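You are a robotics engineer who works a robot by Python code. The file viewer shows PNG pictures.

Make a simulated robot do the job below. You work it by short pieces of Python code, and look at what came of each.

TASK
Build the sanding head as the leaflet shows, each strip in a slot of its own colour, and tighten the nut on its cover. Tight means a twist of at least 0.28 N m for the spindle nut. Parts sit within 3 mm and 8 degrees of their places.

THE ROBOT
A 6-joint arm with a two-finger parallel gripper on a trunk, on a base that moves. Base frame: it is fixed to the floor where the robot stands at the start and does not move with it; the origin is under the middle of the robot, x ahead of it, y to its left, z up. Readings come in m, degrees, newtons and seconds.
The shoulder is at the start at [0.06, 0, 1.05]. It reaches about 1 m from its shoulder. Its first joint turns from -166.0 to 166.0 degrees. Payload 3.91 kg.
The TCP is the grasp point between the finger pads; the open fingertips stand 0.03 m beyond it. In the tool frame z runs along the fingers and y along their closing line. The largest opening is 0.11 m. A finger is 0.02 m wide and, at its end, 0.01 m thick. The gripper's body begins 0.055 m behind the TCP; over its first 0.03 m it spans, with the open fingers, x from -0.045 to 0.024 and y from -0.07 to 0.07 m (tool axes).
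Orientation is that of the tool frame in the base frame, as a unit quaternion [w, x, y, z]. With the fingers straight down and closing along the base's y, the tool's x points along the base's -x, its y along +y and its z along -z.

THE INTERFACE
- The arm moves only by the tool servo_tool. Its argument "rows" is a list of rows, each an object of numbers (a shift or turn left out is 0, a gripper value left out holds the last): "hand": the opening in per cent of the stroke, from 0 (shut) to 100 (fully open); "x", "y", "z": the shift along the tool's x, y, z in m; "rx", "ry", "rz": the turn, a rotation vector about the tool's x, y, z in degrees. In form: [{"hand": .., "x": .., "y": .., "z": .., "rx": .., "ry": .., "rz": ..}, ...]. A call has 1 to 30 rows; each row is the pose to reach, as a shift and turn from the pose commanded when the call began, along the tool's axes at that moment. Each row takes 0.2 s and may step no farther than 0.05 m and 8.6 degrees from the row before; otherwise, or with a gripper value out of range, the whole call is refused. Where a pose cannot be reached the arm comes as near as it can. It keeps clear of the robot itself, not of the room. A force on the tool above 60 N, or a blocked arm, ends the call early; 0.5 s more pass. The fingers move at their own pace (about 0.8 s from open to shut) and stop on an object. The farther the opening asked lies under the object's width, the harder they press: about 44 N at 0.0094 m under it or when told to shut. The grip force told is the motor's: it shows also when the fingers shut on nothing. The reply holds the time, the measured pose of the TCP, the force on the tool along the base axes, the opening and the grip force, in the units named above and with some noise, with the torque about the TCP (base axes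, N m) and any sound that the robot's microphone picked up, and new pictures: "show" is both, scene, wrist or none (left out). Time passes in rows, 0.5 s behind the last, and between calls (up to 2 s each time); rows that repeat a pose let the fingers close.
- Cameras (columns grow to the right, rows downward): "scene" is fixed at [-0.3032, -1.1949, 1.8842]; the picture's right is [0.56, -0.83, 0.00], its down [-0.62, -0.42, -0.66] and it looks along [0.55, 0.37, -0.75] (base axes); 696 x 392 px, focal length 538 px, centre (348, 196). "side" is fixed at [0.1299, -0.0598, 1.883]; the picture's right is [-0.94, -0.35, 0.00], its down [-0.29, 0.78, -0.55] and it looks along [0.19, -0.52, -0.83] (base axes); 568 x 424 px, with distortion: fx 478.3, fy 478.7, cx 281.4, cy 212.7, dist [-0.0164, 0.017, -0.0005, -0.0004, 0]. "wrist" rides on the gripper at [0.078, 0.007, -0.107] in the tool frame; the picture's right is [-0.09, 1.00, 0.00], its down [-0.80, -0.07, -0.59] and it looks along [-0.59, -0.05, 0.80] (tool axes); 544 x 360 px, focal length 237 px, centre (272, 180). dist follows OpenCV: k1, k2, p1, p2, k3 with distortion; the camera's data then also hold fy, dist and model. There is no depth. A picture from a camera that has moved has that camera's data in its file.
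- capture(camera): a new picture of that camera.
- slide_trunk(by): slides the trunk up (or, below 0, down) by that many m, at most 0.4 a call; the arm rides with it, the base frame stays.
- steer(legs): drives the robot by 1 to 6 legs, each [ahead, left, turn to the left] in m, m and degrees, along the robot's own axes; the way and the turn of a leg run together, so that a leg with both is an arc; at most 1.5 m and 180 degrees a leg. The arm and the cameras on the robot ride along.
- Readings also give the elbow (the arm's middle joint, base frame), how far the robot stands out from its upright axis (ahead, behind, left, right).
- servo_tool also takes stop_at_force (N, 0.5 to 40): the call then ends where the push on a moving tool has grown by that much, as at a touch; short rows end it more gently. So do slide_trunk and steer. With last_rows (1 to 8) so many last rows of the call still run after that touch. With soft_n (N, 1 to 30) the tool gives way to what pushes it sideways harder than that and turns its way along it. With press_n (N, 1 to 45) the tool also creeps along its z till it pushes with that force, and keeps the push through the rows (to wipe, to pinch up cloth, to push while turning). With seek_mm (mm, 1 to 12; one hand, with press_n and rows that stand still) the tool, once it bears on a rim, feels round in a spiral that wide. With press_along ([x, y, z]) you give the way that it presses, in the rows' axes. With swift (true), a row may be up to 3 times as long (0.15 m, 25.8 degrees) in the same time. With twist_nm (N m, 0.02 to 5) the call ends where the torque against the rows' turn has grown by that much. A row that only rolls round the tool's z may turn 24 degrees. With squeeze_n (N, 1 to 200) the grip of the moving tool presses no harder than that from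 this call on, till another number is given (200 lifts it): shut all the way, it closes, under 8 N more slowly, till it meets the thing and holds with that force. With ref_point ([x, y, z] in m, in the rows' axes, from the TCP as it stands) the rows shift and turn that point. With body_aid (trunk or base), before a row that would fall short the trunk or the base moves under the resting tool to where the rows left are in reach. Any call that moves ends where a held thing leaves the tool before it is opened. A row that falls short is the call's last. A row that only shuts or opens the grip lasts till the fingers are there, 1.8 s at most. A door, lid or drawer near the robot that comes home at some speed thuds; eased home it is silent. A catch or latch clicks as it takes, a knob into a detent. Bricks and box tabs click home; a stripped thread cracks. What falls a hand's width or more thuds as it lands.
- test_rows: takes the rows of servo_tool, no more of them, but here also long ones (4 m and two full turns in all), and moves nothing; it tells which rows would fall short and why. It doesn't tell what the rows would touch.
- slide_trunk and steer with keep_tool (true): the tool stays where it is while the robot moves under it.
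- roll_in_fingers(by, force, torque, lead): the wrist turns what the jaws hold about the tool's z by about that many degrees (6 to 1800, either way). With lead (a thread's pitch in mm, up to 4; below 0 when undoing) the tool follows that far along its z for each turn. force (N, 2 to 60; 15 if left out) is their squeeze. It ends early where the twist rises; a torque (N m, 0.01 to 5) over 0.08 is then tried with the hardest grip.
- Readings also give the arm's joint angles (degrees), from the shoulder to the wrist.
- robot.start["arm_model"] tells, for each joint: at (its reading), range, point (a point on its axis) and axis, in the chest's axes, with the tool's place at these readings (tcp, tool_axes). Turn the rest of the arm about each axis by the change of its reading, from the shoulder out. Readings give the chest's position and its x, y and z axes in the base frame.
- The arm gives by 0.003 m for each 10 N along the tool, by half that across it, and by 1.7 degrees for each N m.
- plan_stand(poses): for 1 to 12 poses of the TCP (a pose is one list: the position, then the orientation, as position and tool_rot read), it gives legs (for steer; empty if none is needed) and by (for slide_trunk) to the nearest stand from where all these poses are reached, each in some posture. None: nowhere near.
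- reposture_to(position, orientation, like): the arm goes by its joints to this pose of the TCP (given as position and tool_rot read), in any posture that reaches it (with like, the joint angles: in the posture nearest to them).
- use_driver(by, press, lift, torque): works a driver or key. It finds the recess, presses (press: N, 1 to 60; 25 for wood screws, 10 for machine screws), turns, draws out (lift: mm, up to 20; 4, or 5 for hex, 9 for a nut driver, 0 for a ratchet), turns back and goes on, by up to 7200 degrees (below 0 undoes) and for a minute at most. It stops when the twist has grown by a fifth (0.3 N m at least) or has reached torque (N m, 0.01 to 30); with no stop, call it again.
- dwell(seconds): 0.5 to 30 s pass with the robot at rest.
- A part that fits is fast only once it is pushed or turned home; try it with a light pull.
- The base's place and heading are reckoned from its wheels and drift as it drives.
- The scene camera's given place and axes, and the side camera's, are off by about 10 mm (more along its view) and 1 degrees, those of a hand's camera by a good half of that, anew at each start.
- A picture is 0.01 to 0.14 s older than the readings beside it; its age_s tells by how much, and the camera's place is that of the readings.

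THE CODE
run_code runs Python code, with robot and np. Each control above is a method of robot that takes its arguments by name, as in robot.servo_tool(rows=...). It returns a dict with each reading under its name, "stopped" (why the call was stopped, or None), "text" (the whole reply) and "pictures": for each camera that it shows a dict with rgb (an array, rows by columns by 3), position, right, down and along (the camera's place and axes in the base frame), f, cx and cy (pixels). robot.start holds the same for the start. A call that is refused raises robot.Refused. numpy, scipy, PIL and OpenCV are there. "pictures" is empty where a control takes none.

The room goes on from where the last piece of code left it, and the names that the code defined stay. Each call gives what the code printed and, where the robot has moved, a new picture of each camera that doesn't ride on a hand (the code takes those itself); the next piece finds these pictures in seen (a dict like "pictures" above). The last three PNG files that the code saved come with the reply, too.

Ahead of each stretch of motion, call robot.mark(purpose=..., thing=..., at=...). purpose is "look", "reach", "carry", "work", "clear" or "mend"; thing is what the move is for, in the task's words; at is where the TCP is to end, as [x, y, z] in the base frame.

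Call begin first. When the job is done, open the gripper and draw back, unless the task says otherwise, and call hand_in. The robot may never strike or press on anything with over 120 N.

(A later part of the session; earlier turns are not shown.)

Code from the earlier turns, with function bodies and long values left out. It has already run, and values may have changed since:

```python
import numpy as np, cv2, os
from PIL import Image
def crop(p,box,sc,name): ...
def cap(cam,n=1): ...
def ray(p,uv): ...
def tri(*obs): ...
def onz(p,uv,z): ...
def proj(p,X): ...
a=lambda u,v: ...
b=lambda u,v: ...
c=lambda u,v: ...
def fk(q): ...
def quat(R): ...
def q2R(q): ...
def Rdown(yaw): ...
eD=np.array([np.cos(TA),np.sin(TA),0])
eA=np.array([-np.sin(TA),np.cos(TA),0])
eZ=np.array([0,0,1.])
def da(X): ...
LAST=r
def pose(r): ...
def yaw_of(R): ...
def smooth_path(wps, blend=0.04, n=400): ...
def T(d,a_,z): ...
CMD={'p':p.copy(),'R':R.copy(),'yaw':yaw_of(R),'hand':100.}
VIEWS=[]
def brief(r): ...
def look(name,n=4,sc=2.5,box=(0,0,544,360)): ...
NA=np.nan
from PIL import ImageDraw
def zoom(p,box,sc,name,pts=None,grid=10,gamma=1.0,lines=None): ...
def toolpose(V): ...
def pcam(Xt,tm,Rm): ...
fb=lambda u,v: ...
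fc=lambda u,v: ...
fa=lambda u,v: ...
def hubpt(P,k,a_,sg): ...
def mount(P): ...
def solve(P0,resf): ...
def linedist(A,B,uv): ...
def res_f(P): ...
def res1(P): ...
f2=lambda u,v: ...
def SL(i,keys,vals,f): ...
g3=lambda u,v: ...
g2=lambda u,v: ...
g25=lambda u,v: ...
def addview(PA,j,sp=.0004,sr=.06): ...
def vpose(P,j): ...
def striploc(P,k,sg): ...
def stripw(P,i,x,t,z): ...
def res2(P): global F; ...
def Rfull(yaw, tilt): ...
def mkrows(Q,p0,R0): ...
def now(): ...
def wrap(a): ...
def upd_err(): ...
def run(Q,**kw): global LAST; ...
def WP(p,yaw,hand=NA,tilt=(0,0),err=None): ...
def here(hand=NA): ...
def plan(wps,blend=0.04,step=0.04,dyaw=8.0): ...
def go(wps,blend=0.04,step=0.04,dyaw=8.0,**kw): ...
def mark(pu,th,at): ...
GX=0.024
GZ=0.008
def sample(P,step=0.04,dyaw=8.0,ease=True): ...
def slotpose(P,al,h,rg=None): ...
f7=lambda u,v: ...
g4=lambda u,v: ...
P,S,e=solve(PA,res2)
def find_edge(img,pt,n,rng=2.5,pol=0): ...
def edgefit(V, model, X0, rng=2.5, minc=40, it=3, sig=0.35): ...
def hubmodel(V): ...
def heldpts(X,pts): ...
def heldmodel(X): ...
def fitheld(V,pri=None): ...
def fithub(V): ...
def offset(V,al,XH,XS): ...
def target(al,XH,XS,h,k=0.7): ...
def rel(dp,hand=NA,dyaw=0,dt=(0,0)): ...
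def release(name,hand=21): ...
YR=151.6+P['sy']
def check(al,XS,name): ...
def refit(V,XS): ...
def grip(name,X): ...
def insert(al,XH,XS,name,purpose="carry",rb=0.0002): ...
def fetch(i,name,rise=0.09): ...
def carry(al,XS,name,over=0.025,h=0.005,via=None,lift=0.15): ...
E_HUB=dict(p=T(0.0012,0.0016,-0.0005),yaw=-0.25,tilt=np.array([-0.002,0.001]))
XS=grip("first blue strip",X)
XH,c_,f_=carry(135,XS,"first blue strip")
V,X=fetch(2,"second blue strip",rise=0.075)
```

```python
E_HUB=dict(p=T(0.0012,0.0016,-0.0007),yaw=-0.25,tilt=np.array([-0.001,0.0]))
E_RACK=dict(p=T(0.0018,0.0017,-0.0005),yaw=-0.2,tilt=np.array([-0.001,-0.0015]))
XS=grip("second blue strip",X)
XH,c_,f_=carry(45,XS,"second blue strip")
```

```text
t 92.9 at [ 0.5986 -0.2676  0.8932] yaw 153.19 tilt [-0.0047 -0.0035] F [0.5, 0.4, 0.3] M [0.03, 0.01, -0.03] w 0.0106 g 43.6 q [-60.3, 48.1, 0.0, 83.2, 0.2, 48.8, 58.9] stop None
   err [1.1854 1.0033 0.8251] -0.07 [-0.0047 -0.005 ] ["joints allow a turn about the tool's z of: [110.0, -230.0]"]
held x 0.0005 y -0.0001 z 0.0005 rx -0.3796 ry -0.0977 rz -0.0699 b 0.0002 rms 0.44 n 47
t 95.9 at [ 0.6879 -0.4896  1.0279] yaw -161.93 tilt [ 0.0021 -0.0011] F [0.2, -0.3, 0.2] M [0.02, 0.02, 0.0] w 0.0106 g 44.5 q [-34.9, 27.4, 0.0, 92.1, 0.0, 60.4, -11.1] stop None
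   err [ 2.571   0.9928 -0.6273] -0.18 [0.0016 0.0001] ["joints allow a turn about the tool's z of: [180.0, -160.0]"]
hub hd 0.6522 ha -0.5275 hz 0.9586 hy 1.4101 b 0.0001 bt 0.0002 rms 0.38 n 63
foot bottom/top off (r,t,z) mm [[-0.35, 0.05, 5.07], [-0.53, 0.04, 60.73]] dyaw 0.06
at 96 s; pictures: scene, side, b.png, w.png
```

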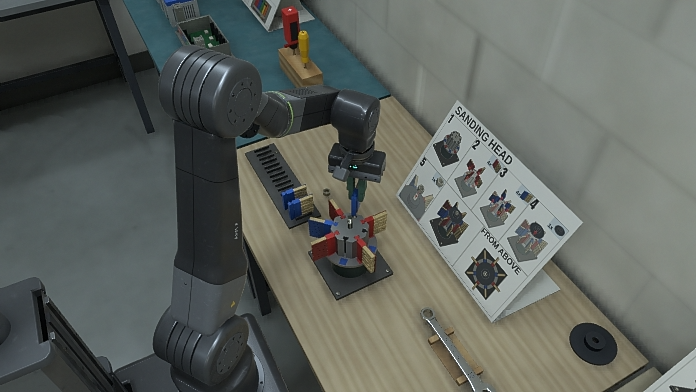

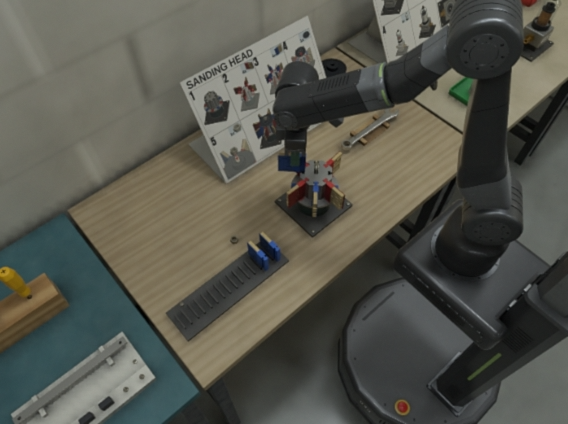

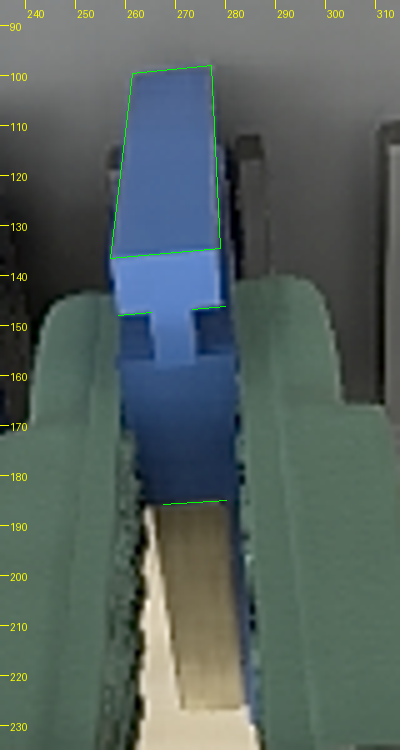

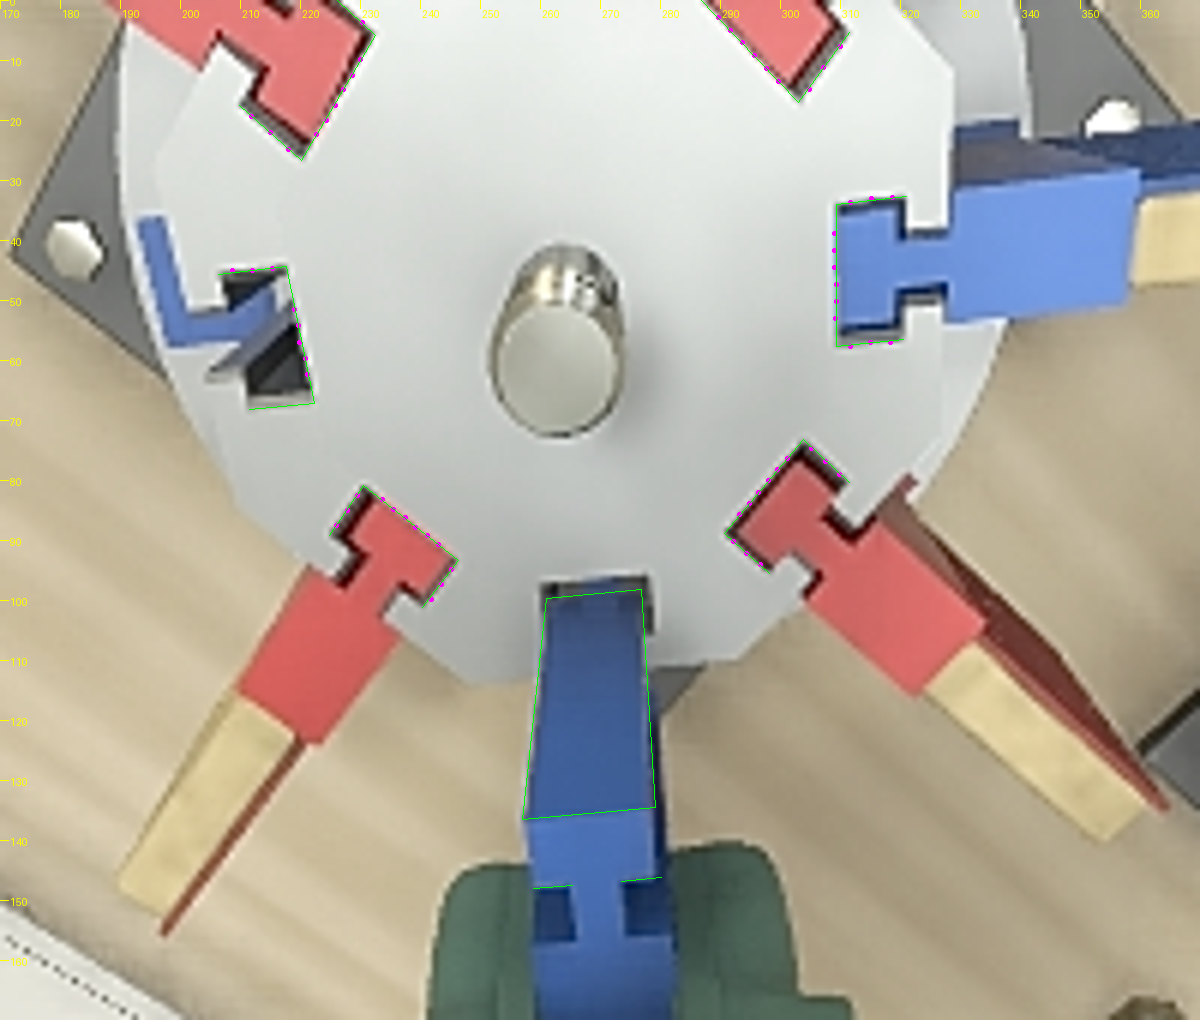

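```python
r=insert(45,XH,XS,"second blue strip")
```

```text
foot bottom/top off (r,t,z) mm [[-0.35, 0.05, 5.07], [-0.53, 0.04, 60.73]] dyaw 0.06
t 99.9 at [ 0.6877 -0.4894  0.9647] yaw -161.96 tilt [ 0.0027 -0.0025] F [-0.7, 0.6, -0.1] M [0.01, -0.02, -0.01] w 0.0106 g 44.0 q [-34.8, 33.5, 0.0, 95.6, 0.0, 50.8, -11.1] stop stopped in row 12: the force on the tool changed by as much as was asked; the commanded pose now lies on the row's line, as far along as the tool got
   err [ 2.571   0.9928 -0.6637] -0.21 [ 0.0022 -0.0013] ["joints allow a turn about the tool's z of: [180.0, -160.0]", "stopped in row 12: the force on the tool changed by as much as was asked; the commanded pose now lies on the row's line, as far along as the tool got"]
went in mm 58.17182551444044
hub hd 0.6511 ha -0.5276 hz 0.9586 hy 1.4490 b 0.0001 bt 0.0002 rms 0.31 n 63
foot bottom/top off (r,t,z) mm [[0.56, -0.47, -58.21], [0.37, -0.41, -2.55]] dyaw -0.00
at 100 s; pictures: scene, side, w.png
```

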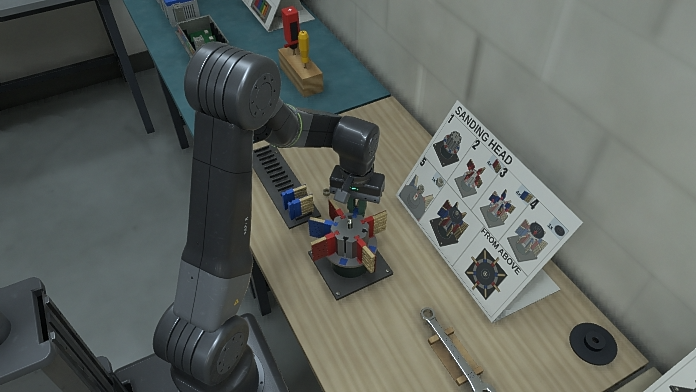

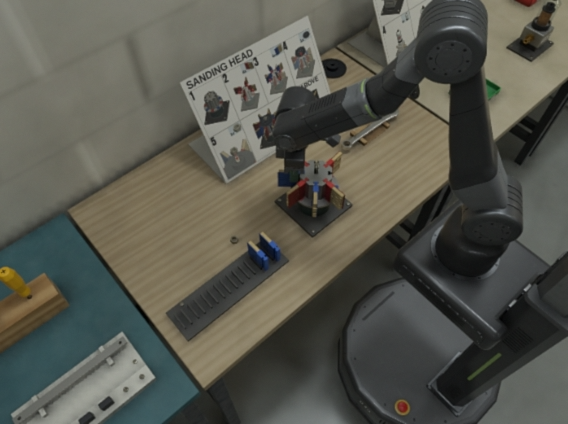

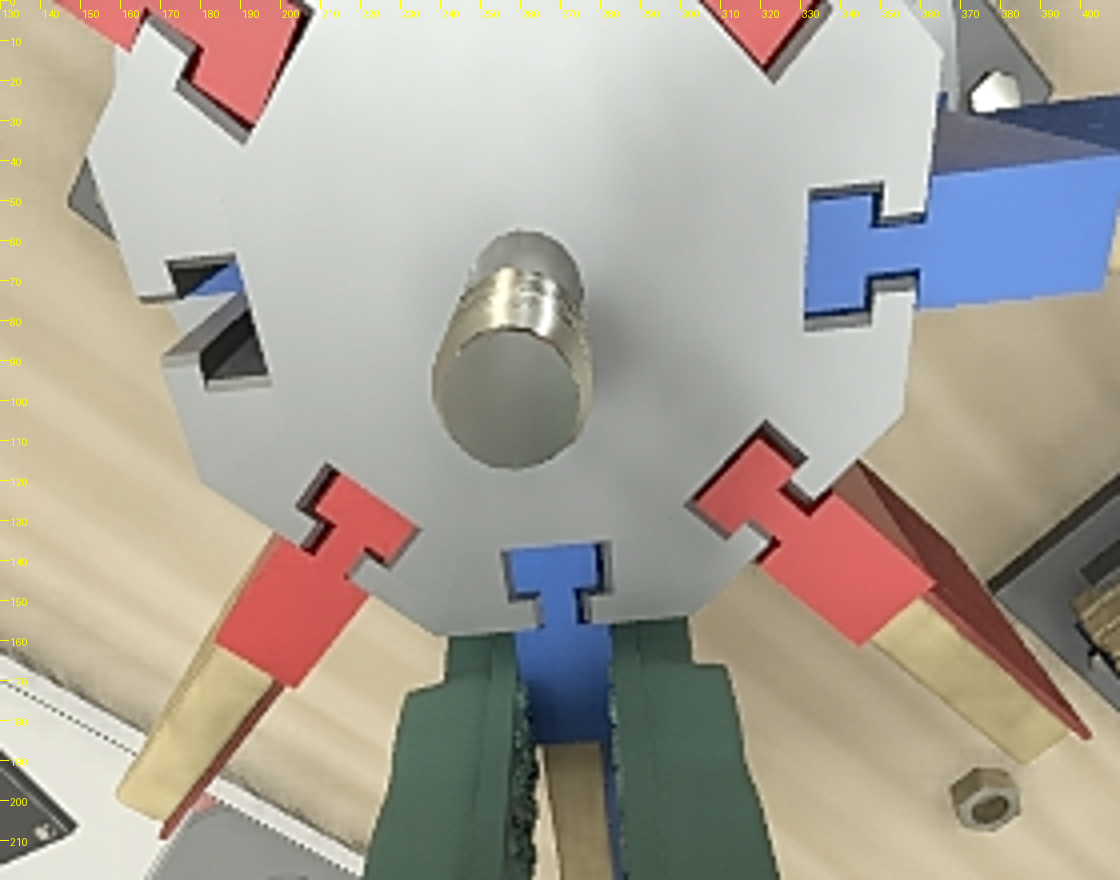

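```python
r=release("second blue strip")
V,X=fetch(1,"third blue strip",rise=0.09)
```

```text
t 100.9 at [ 0.6879 -0.491   0.9643] yaw -162.10 tilt [ 0.0009 -0.0025] F [0.7, 0.2, 0.0] M [-0.01, -0.02, 0.02] w 0.0228 g 0.0 q [-34.8, 33.4, 0.0, 95.8, 0.0, 50.8, -11.1] stop None
   err [ 2.3397 -0.5056 -0.9961] -0.35 [ 0.0004 -0.0013] ['mean force: [0.4, 0.5, -0.02]', "joints allow a turn about the tool's z of: [180.0, -160.0]"]
t 103.7 at [ 0.6007 -0.3059  0.8904] yaw 153.06 tilt [-0.0005  0.0042] F [0.3, -0.8, -0.1] M [0.03, -0.01, -0.02] w 0.0258 g 0.2 q [-57.9, 45.7, 0.0, 89.1, 0.5, 45.0, 56.6] stop None
   err [ 2.8328  0.9327 -2.1713] -0.15 [-0.0015  0.0027] ["joints allow a turn about the tool's z of: [110.0, -230.0]"]
held x 0.0008 y 0.0010 z -0.0007 rx 0.0891 ry -0.0049 rz 0.0446 b 0.0001 rms 0.72 n 48
at 104 s; pictures: scene, side, w.png
```

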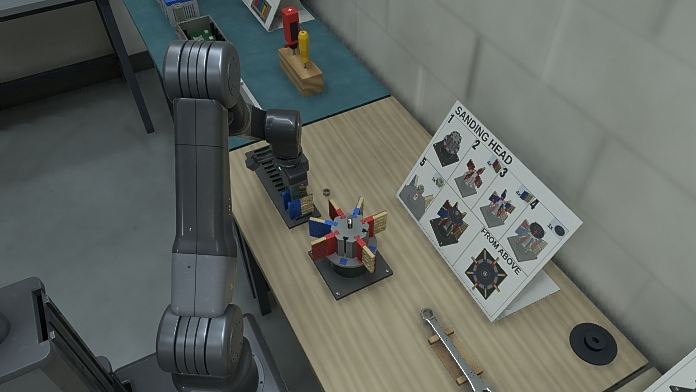

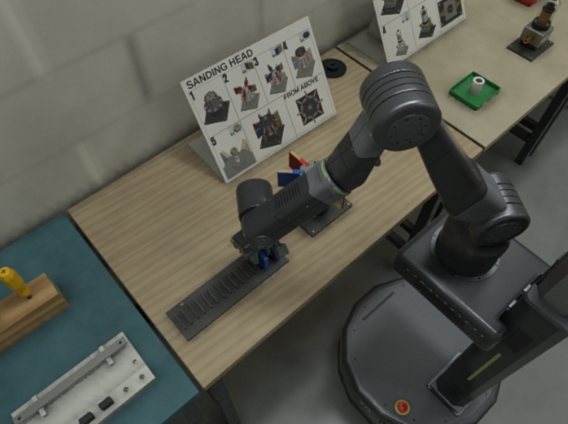

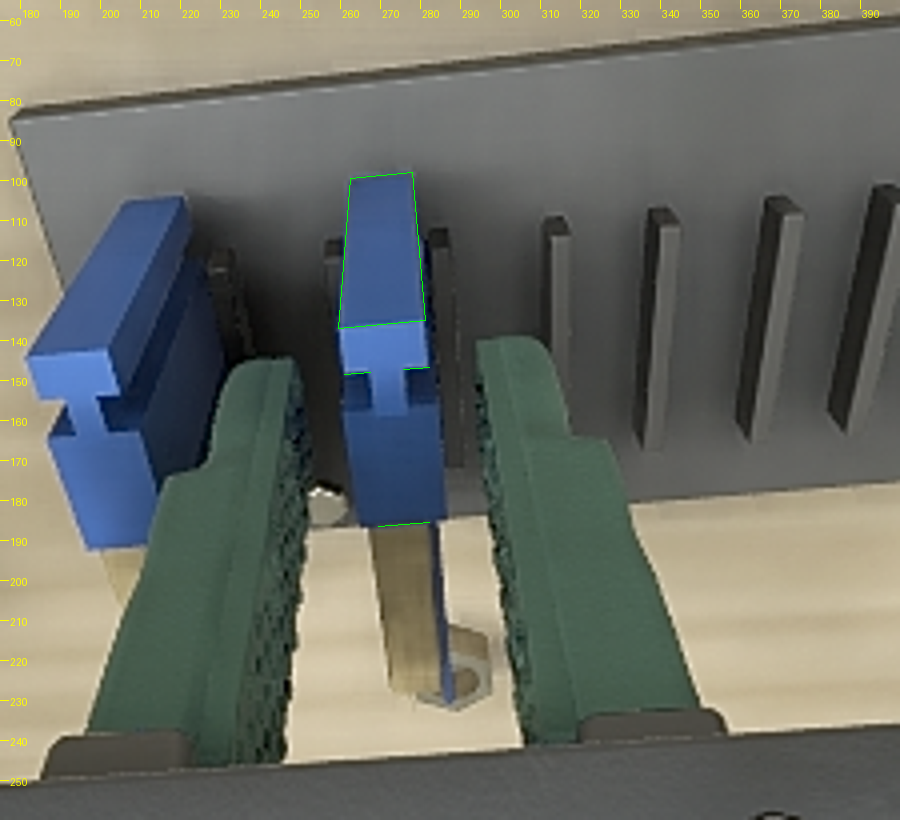

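```python
p_,y_,t_=target(-135,dict(hd=0.6498,ha=-0.5277,hz=0.9587,hy=1.4),XS,0.005,k=0)
Qt=plan([rel(0.15*eZ),WP(p_+0.025*eZ,y_,err=E_HUB),WP(p_-0.065*eZ,y_,err=E_HUB)],blend=0.02)
tt=robot.test_rows(rows=mkrows(Qt[:30],CMD['p'],CMD['R']))['text']; print(len(Qt),tt)
if tt.startswith('every row'):
    XS=grip("third blue strip",X)
    XH,c_,f_=carry(-135,XS,"third blue strip",lift=0.16)
```

```text
25 every row is in reach
t 104.5 at [ 0.5997 -0.3054  0.892 ] yaw 153.08 tilt [-0.0021  0.0051] F [-0.6, 0.9, 1.4] M [0.02, 0.04, -0.01] w 0.0109 g 44.1 q [-58.1, 45.6, 0.0, 89.1, 0.5, 45.1, 56.7] stop None
   err [ 2.806   0.3475 -0.585 ] -0.12 [-0.0031  0.0036] ["joints allow a turn about the tool's z of: [110.0, -230.0]"]
held x -0.0006 y -0.0001 z -0.0005 rx -0.6110 ry -0.0010 rz 0.0097 b 0.0002 rms 0.34 n 47
t 110.5 at [ 0.6124 -0.5651  1.0266] yaw 18.25 tilt [-0.0009  0.0038] F [0.3, -0.7, 0.8] M [0.0, -0.01, 0.01] w 0.0109 g 44.4 q [-31.5, 16.6, 0.0, 107.6, 0.2, 55.7, 165.2] stop None
   err [-0.1374  2.1437 -0.983 ] -0.00 [-0.0015  0.0023] ["joints allow a turn about the tool's z of: [0.0, -330.0]"]
hub hd 0.6485 ha -0.5279 hz 0.9588 hy 1.3685 b 0.0001 bt 0.0002 rms 0.42 n 67
foot bottom/top off (r,t,z) mm [[0.27, -0.72, 4.64], [0.28, -0.68, 60.3]] dyaw 0.28
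at 110 s; pictures: scene, side, b.png, w.png
```

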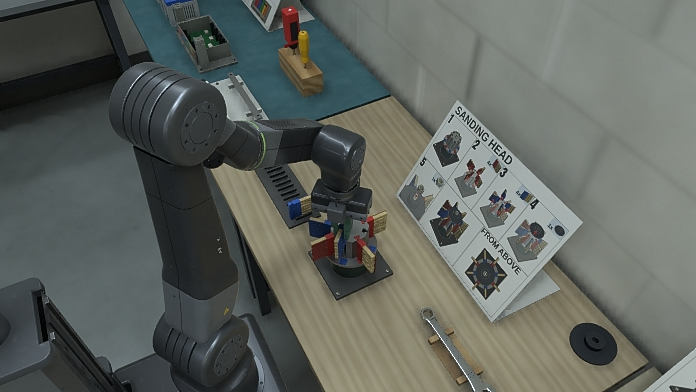

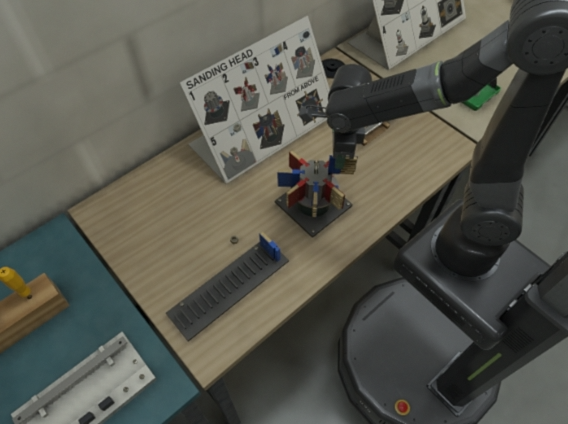

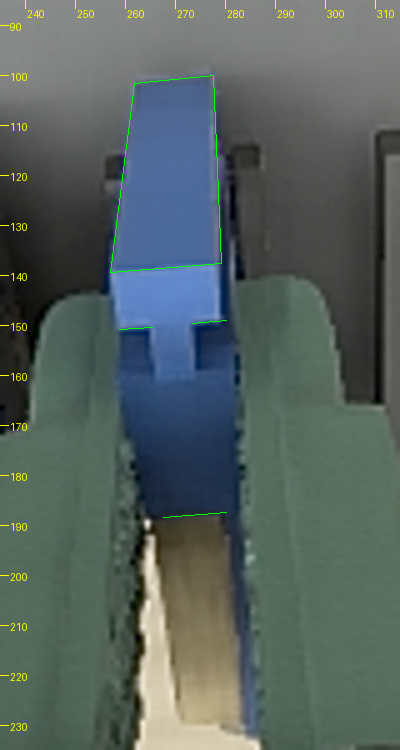

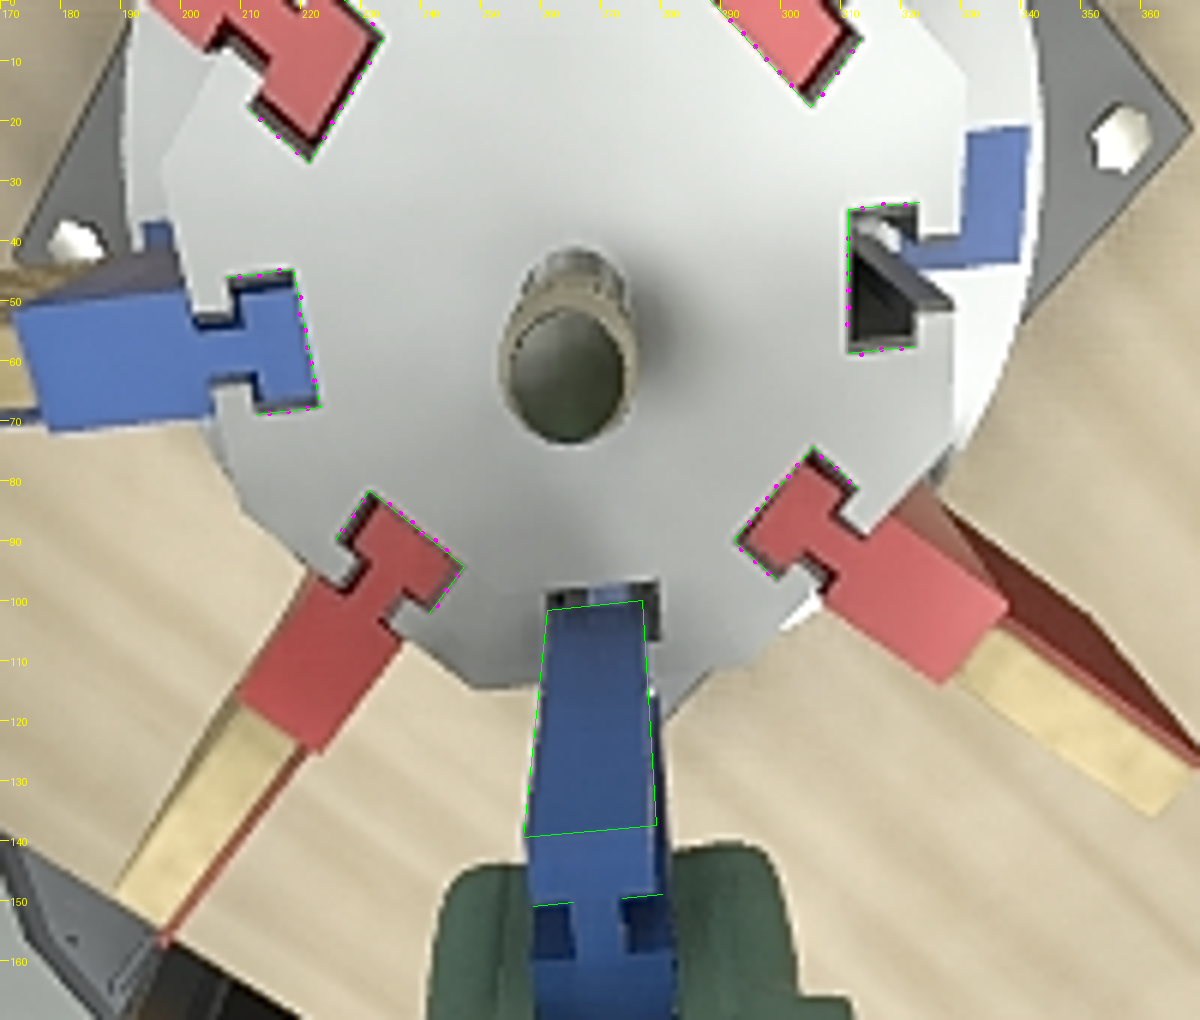

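```python
Vh=VIEWS[-1]; XHh=XH
r=insert(-135,XH,XS,"third blue strip")
def topview(V,XH,z,name,half=0.105,px=1050,draw=True):
    p,R=toolpose(V);tm,Rm=mount(P)
    g=(np.arange(px)+.5)/px*2*half-half
    an=np.radians(XH['hy']);e1=np.cos(an)*eD+np.sin(an)*eA;e2=np.cross(eZ,e1)
    gx,gy=np.meshgrid(g,g)   # picture right = e1, up = e2
    Xw=T(XH['hd'],XH['ha'],z)+gx[...,None]*e1-gy[...,None]*e2
    uv=pcam((Xw.reshape(-1,3)-p)@R,tm,Rm).reshape(px,px,2)-0.5
    im=Image.fromarray(cv2.remap(V['rgb'],uv[...,0].astype(np.float32),uv[...,1].astype(np.float32),cv2.INTER_CUBIC));d=ImageDraw.Draw(im);k=px/2/half
    if draw:
      for al in range(0,360,45):
        c,s_=np.cos(np.radians(al)),np.sin(np.radians(al))
        for poly in ([(.0397,-.006),(.0584,-.006),(.0584,.006),(.0397,.006),(.0397,-.006)],[(.028,0),(.1,0)]):
            d.line([(px/2+k*(r_*c-t*s_),px/2-k*(r_*s_+t*c)) for r_,t in poly],fill=(0,255,0))
    im.save(name)
topview(Vh,XHh,XHh['hz']-0.001,'a.png')
```

```text
foot bottom/top off (r,t,z) mm [[0.27, -0.72, 4.64], [0.28, -0.68, 60.3]] dyaw 0.28
t 114.5 at [ 0.6128 -0.5665  0.963 ] yaw 18.29 tilt [-0.0017  0.0051] F [-2.2, -0.6, 0.6] M [0.0, 0.01, -0.03] w 0.0109 g 44.0 q [-31.4, 24.2, 0.0, 111.9, 0.2, 43.9, 165.0] stop stopped in row 12: the force on the tool changed by as much as was asked; the commanded pose now lies on the row's line, as far along as the tool got
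   err [-0.1374  2.1437 -0.8415] 0.04 [-0.0023  0.0036] ["joints allow a turn about the tool's z of: [0.0, -330.0]", "stopped in row 12: the force on the tool changed by as much as was asked; the commanded pose now lies on the row's line, as far along as the tool got"]
went in mm 59.059034935796674
hub hd 0.6501 ha -0.5283 hz 0.9585 hy 1.2844 b 0.0001 bt 0.0002 rms 0.75 n 28
foot bottom/top off (r,t,z) mm [[1.87, -1.05, -58.61], [1.87, -0.93, -2.95]] dyaw 0.41
at 114 s; pictures: scene, side, w.png, a.png
```

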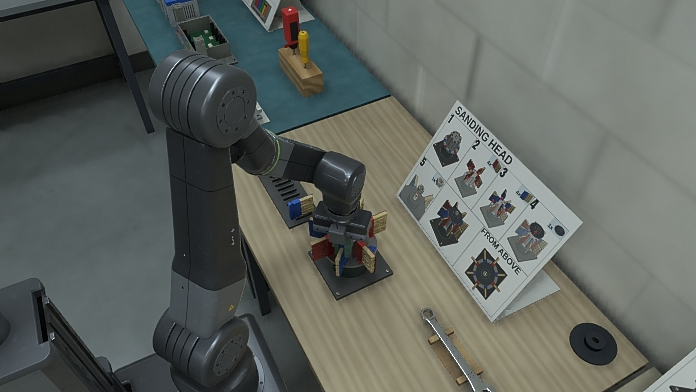

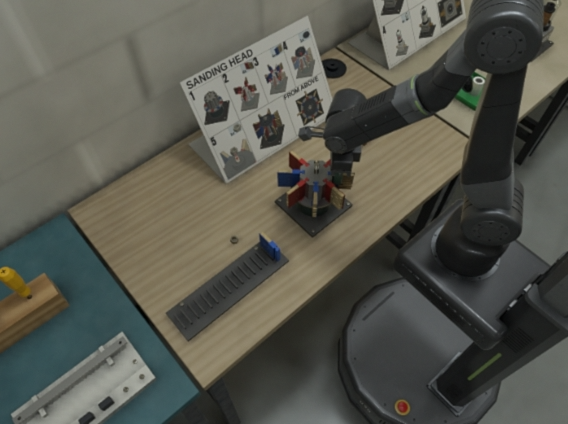

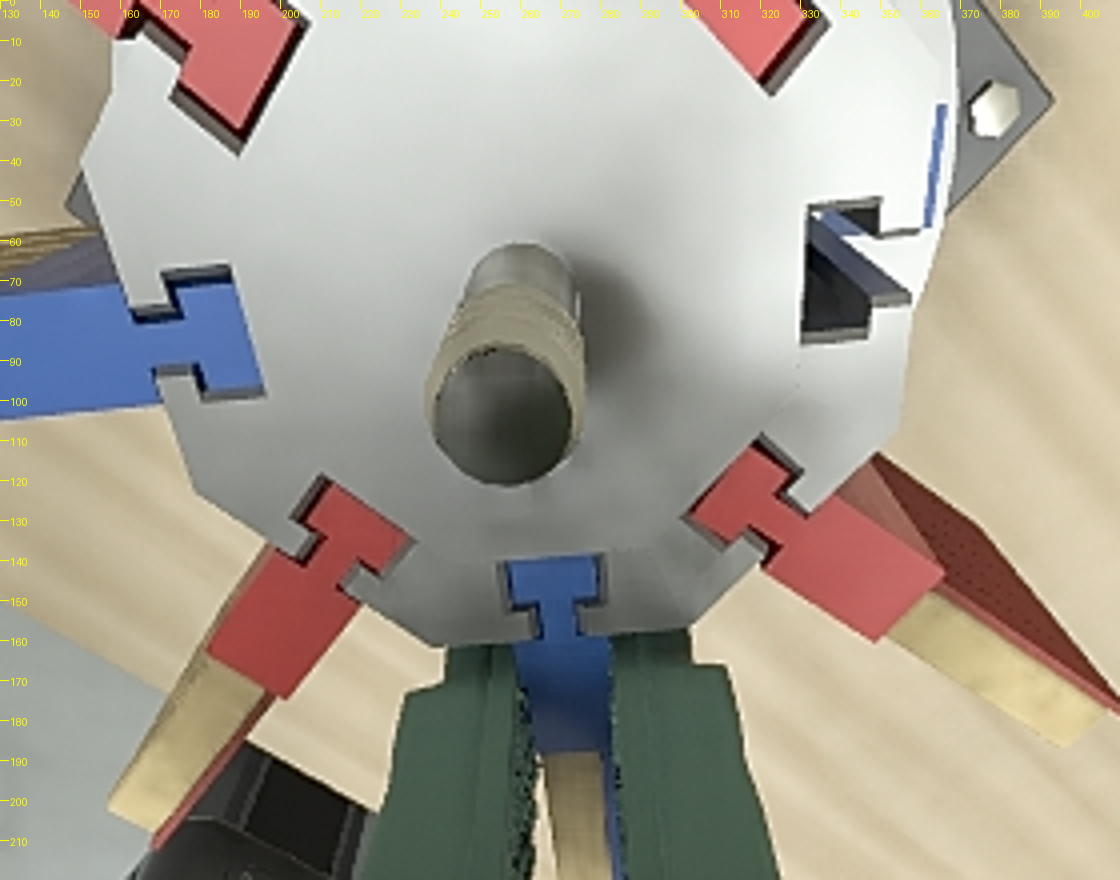

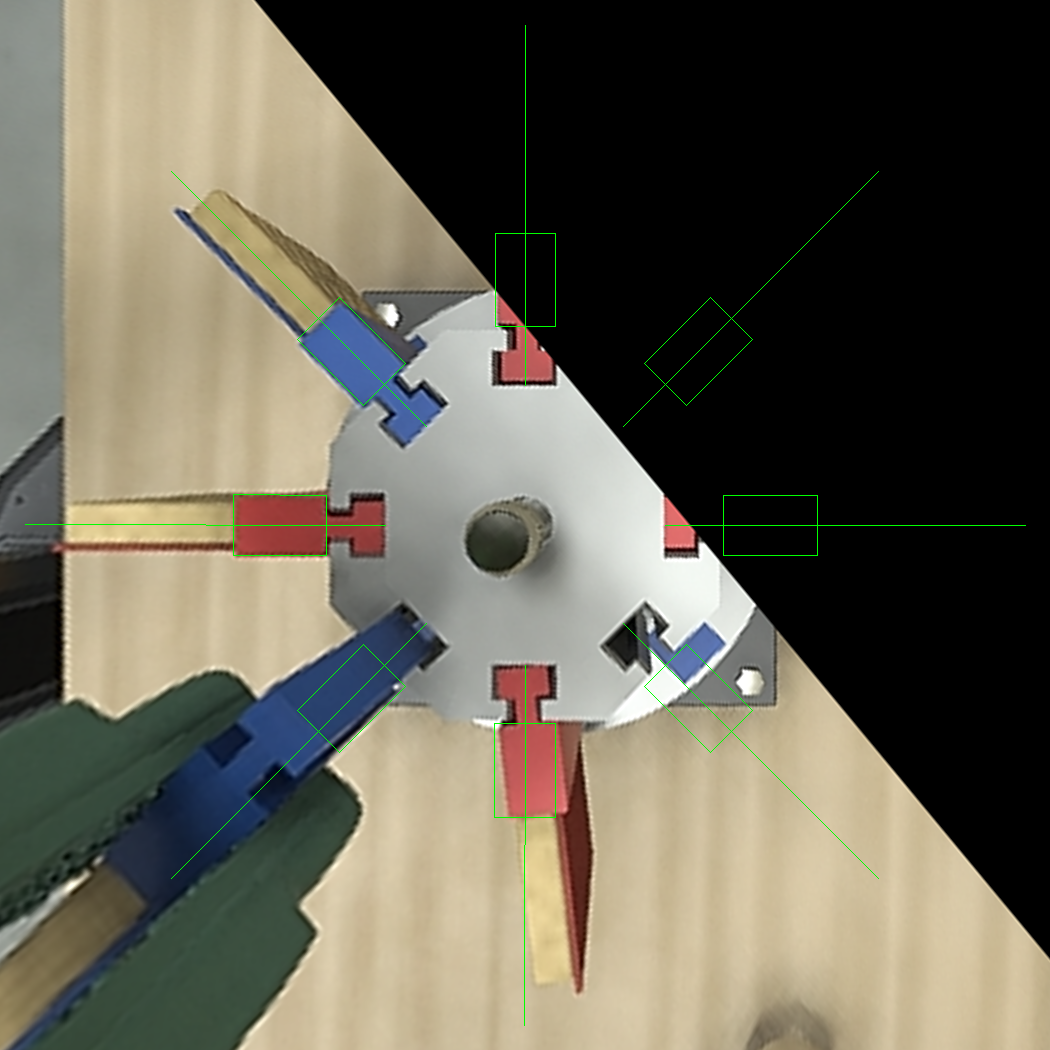

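```python
def release(name,hand=21,purpose="clear"):
    mark(purpose,name,CMD['p']+0.075*eZ)
    Fv=np.array(LAST['wrist_force'])*np.array([1,1,0])
    if np.linalg.norm(Fv)>1.4: return run(np.array([rel(Fv*0.00022,0),rel(Fv*0.00022,hand)]))
    return run(np.array([rel(0*eZ,hand)]))
r=release("third blue strip")
prev=[v for v in VIEWS if v['name']=='fourth red strip home'][-1]['cmd']
print(da(prev['p']),prev['yaw'],prev['tilt'])
pt=prev['p']-0.001*eA; pt[2]=CMD['p'][2]+0.004
mark("mend","fourth red strip, swung in its slot",pt)
w1=[*(pt+0.036*eZ),prev['yaw']-0.3,23,*prev['tilt']]; w2=[*(pt+0.024*eZ),prev['yaw']-0.3,23,*prev['tilt']]; w3=[*pt,prev['yaw']-0.3,23,*prev['tilt']]
r=go([rel(0.028*eZ,21),rel(0.04*eZ,21),w1,w2,w3],blend=[0.001,0.01,0.01,0.001],step=0.018)
V=look('square'); XH,obs=fithub(V); zoom(V,(130,0,410,240),4,'w.png',gamma=0.8,lines=[m[:2] for m in heldmodel(dict(x=0.001,y=-0.00015,z=0.004,rx=0,ry=0,rz=0,b=0))])
offset(V,-90,XH,dict(x=0.001,y=-0.00015,z=0.004,rx=0,ry=0,rz=0,b=0))
```

```text
t 115.3 at [ 0.6137 -0.5662  0.9629] yaw 18.32 tilt [-0.001   0.0024] F [0.7, -0.3, -1.0] M [-0.03, 0.03, -0.03] w 0.0225 g 0.2 q [-31.4, 24.3, 0.0, 111.8, 0.2, 43.8, 165.0] stop None
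   err [ 0.6612  1.5667 -0.9496] 0.07 [-0.0015  0.0009] ["joints allow a turn about the tool's z of: [0.0, -330.0]"]
[ 0.6509 -0.5822  0.9641] 63.31397533955867 [ 0.0035 -0.0007]
t 118.0 at [ 0.6524 -0.5832  0.9685] yaw 62.93 tilt [-0.0035 -0.0001] F [0.7, -0.5, 0.0] M [0.03, 0.0, 0.02] w 0.0258 g 0.1 q [-26.3, 26.7, 0.0, 106.7, 0.0, 46.6, 115.5] stop None
   err [1.5135 0.0591 0.5661] -0.08 [-0.007   0.0006] ["joints allow a turn about the tool's z of: [50.0, -280.0]"]
hub hd 0.6496 ha -0.5304 hz 0.9587 hy 0.5108 b 0.0000 bt -0.0003 rms 0.92 n 40
foot bottom/top off (r,t,z) mm [[-0.19, 1.61, -57.91], [-0.28, 1.77, -2.25]] dyaw 0.82
at 118 s; pictures: scene, side, w.png
```

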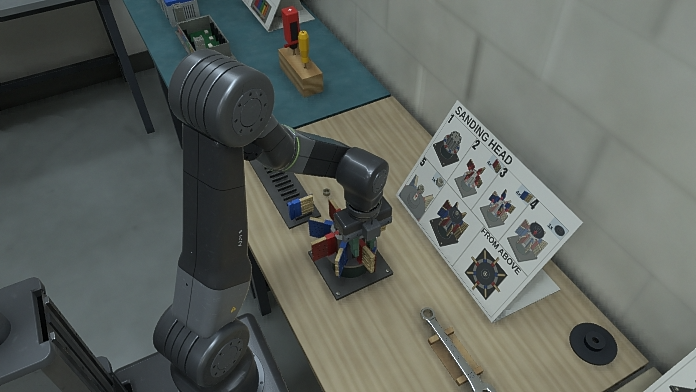

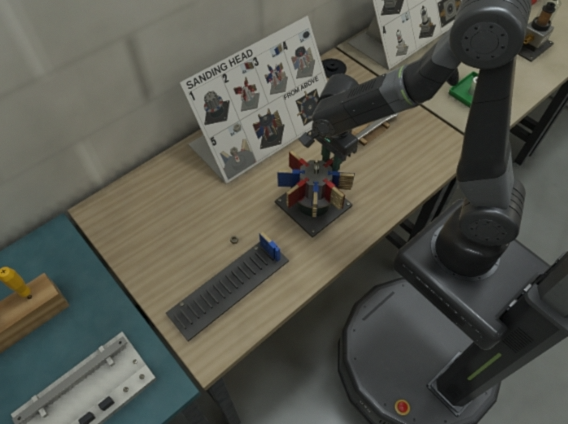

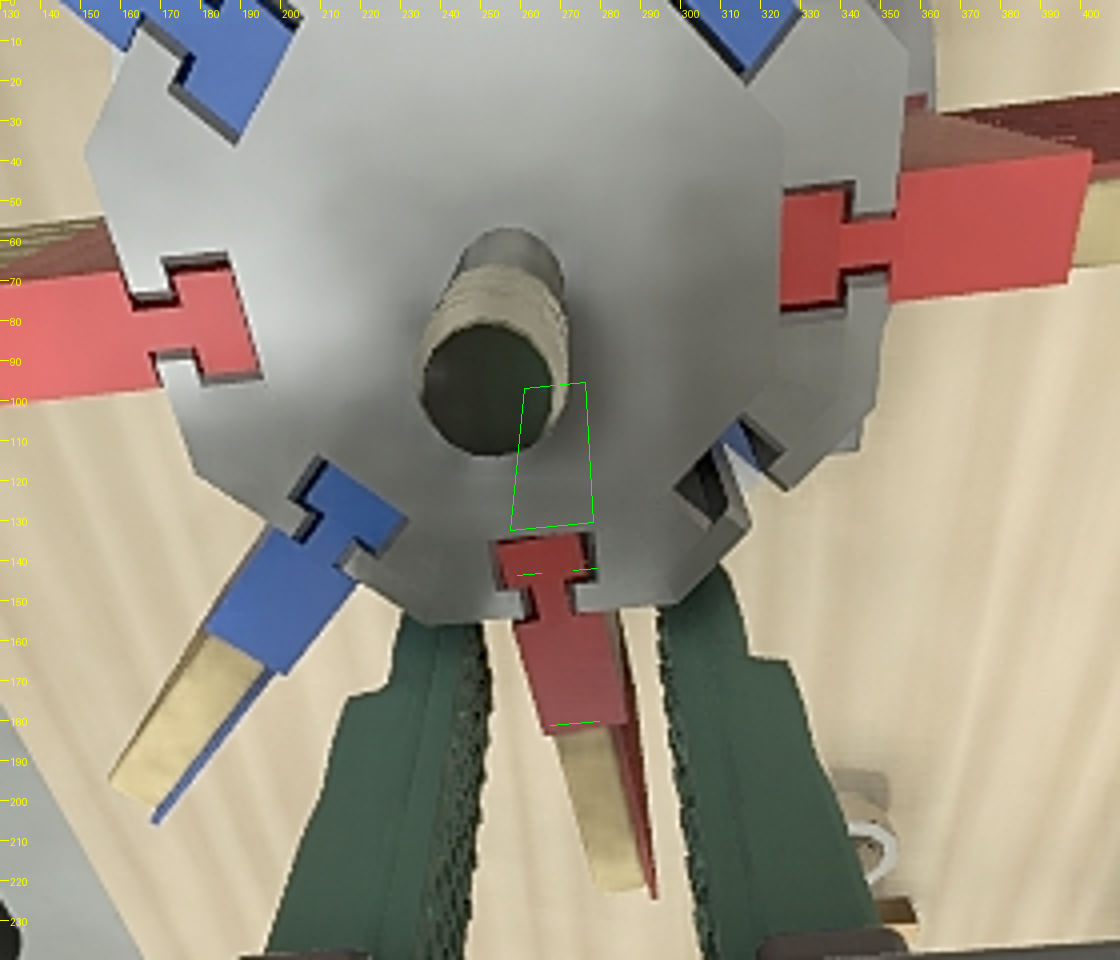

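```python
d=CMD['R']@np.array([0,-0.0012,0])
mark("mend","fourth red strip, swung in its slot",CMD['p']+d)
r=run(np.array([rel(d,23),rel(d,0)]),squeeze_n=6)
V=look('square2'); zoom(V,(130,0,410,240),4,'w.png',gamma=0.8)
```

```text
t 119.6 at [ 0.6515 -0.583   0.9669] yaw 62.86 tilt [0.0017 0.002 ] F [-0.5, 0.0, 0.2] M [-0.04, 0.03, 0.01] w 0.0113 g 8.7 q [-26.2, 26.5, 0.0, 106.9, 0.3, 46.3, 115.2] stop None
   err [ 1.7959  0.2486 -0.9845] -0.16 [-0.0018  0.0027] ["joints allow a turn about the tool's z of: [50.0, -280.0]"]
at 120 s; pictures: scene, side, w.png
```

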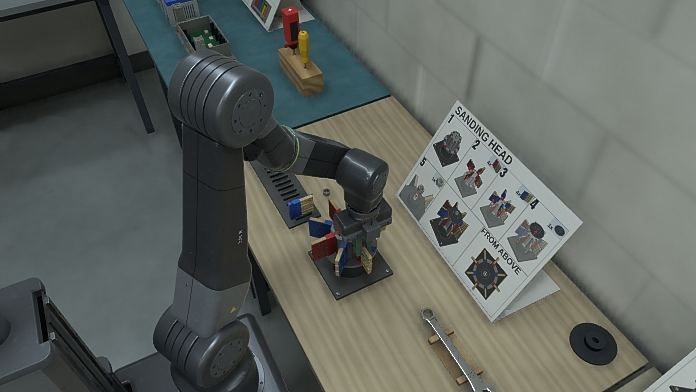

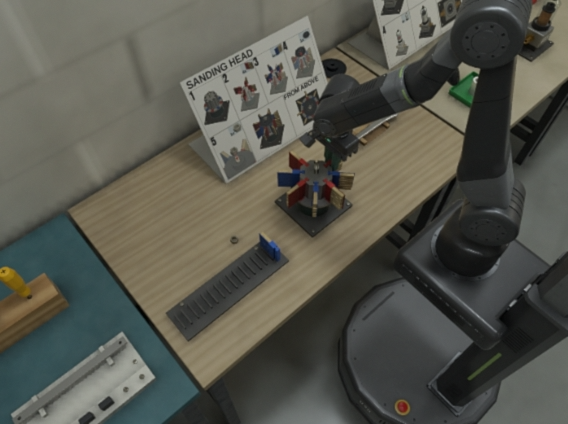

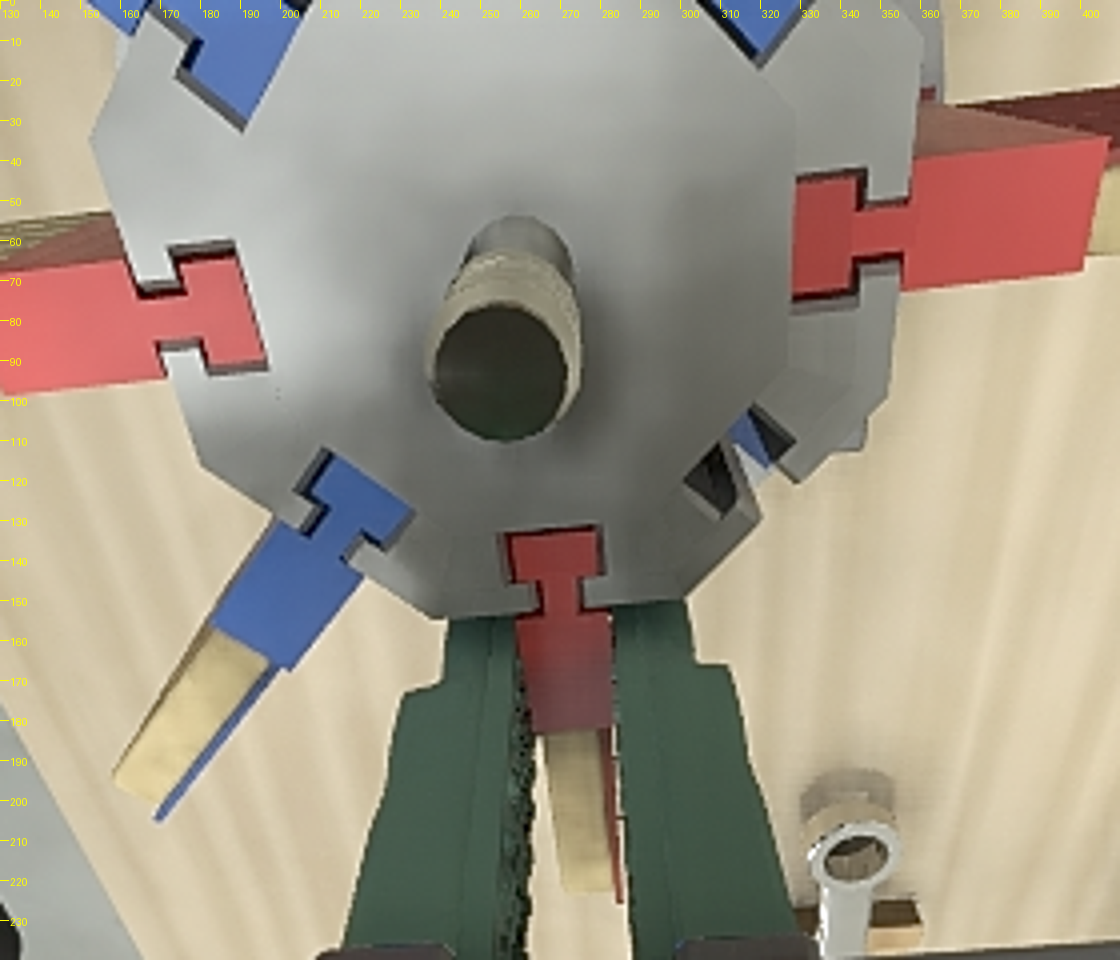

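```python
def fetch(i,name,rise=0.09,hov=0.075):
    G=stripw(P,i,GX,0,GZ)
    mark("reach",name,G)
    up=rel(0.045*eZ,21); up2=rel(rise*eZ,21)
    r=go([up,up2,WP(G+hov*eZ,YR,24,err=E_RACK),WP(G+0.035*eZ,YR,24,err=E_RACK),WP(G,YR,24,err=E_RACK)],blend=[0.001,0.03,0.04,0.001])
    V=look(name+' at'); V['held']=False
    X=fitheld(V,dict(y=(0,.003),z=(0,.001)))
    zoom(V,(175,55,400,260),4,'w.png',lines=[m[:2] for m in heldmodel(X)],gamma=0.8)
    return V,X
r=release("fourth red strip")
V=look('square3'); zoom(V,(130,0,410,240),3,'a.png',gamma=0.8)
E_RACK=dict(p=T(0.0022,0.0012,-0.0008),yaw=-0.15,tilt=np.array([-0.002,0.0]))
V,X=fetch(0,"fourth blue strip",rise=0.10,hov=0.105)
```

```text
t 120.2 at [ 0.651 -0.583  0.967] yaw 62.91 tilt [0.001  0.0007] F [-0.5, 0.1, -0.3] M [0.0, 0.0, 0.01] w 0.0234 g 0.1 q [-26.3, 26.5, 0.0, 107.1, 0.2, 46.3, 115.3] stop None
   err [ 1.331   0.2495 -0.8713] -0.10 [-0.0025  0.0014] ['mean force: [-0.06, -0.28, 0.36]', "joints allow a turn about the tool's z of: [50.0, -280.0]"]
t 124.7 at [ 0.6007 -0.3429  0.894 ] yaw 153.07 tilt [-0.0007 -0.0028] F [-0.2, 0.3, -0.1] M [-0.01, -0.03, 0.01] w 0.0266 g 0.0 q [-55.7, 43.1, 0.0, 94.2, 0.0, 42.6, 54.7] stop None
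   err [2.2216 1.5537 1.1069] -0.09 [-0.0027 -0.0028] ["joints allow a turn about the tool's z of: [110.0, -220.0]"]
held x 0.0005 y 0.0002 z 0.0013 rx -0.1218 ry 0.1565 rz 0.0466 b 0.0003 rms 0.88 n 48
at 125 s; pictures: scene, side, a.png, w.png
```

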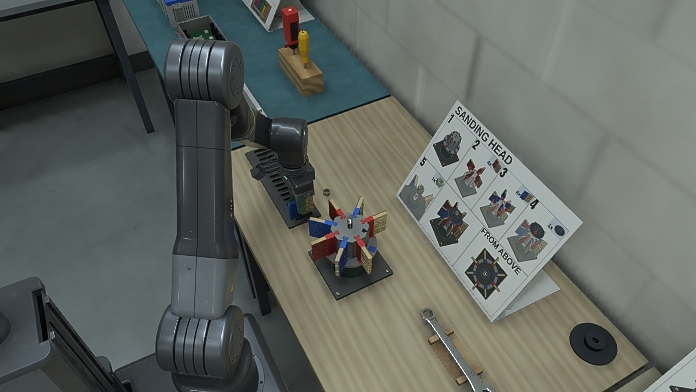

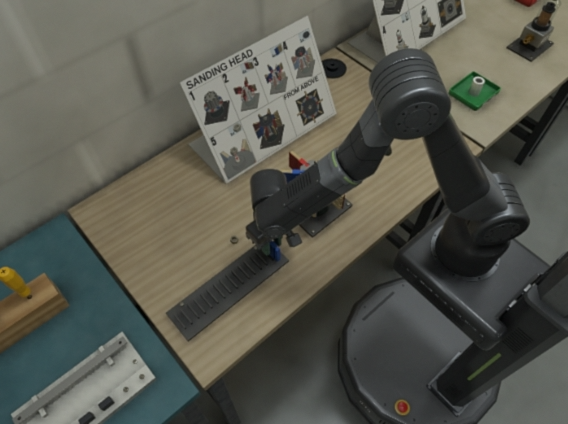

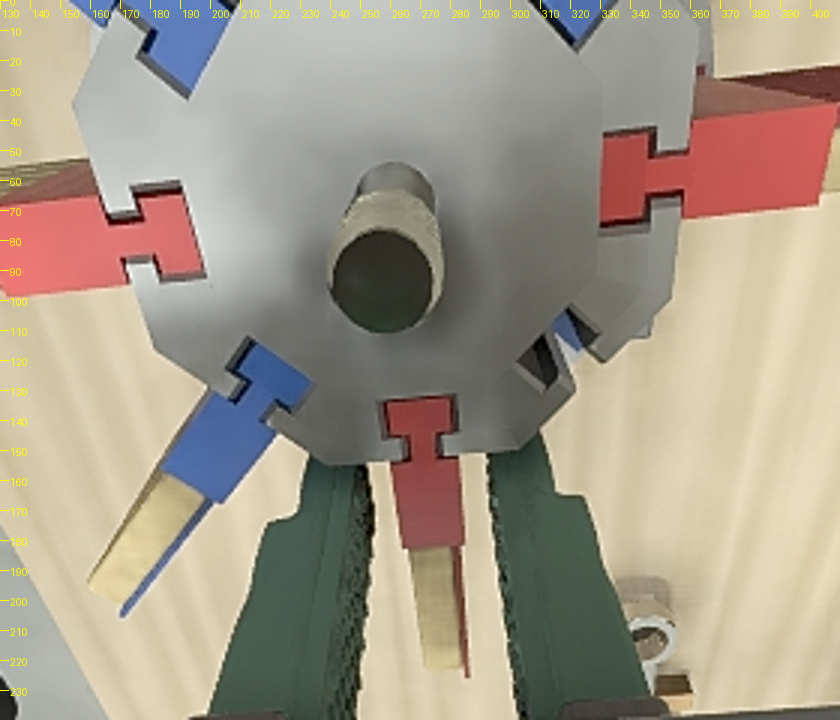

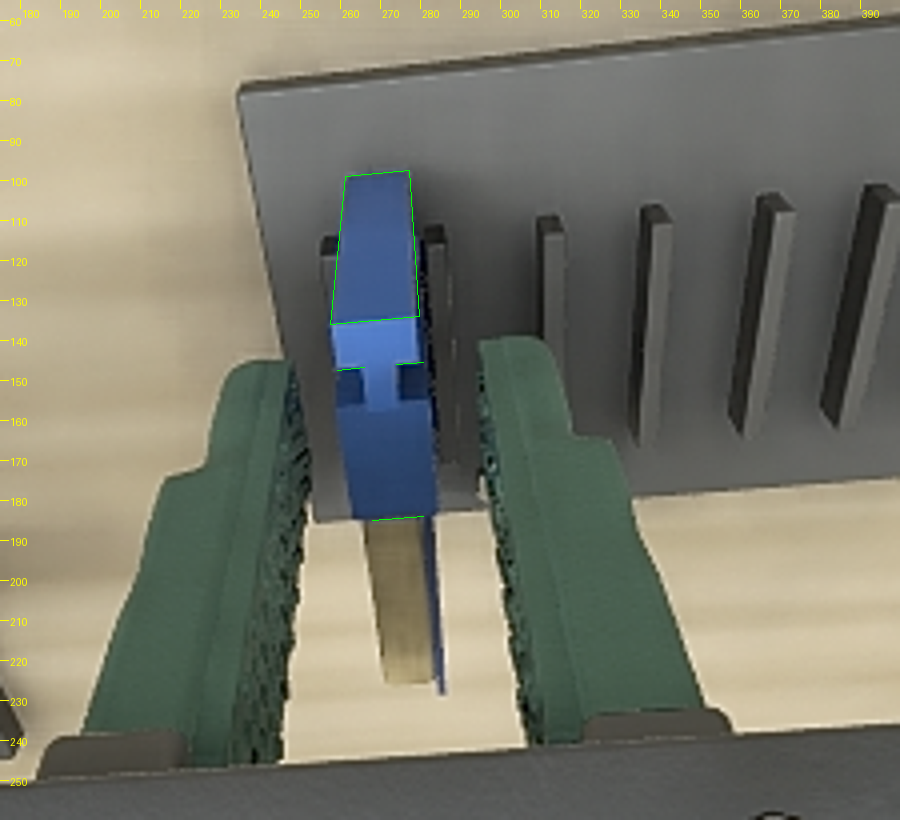

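```python
E_HUB=dict(p=T(0.0012,0.0006,-0.0007),yaw=-0.1,tilt=np.array([-0.002,0.0]))
XS=grip("fourth blue strip",X)
XH,c_,f_=carry(-45,XS,"fourth blue strip",over=0.052,lift=0.18)
```

```text
t 125.6 at [ 0.6004 -0.3419  0.8913] yaw 153.05 tilt [-0.0015 -0.0022] F [-0.1, -0.1, 0.3] M [-0.02, 0.0, 0.0] w 0.0107 g 44.5 q [-55.8, 43.4, 0.0, 94.3, 0.0, 42.3, 54.8] stop None
   err [2.5821 2.2565 0.2893] -0.10 [-0.0035 -0.0022] ["joints allow a turn about the tool's z of: [110.0, -220.0]"]
held x -0.0008 y 0.0000 z -0.0010 rx -0.4477 ry 0.1894 rz -0.0264 b 0.0002 rms 0.79 n 48
t 128.8 at [ 0.6875 -0.5635  1.0275] yaw 107.91 tilt [-0.0009 -0.0051] F [0.6, 0.7, 0.0] M [0.0, 0.02, -0.01] w 0.0107 g 43.9 q [-26.5, 24.5, 0.0, 96.6, -0.2, 58.8, 70.7] stop None
   err [1.1426 0.681  0.4331] -0.19 [-0.0023 -0.0032] ["joints allow a turn about the tool's z of: [100.0, -240.0]"]
hub hd 0.6500 ha -0.5290 hz 0.9586 hy 1.4723 b 0.0002 bt 0.0001 rms 0.84 n 68
foot bottom/top off (r,t,z) mm [[-0.15, 0.69, 6.22], [-0.21, 0.7, 61.88]] dyaw -0.16
at 129 s; pictures: scene, side, b.png, w.png
```

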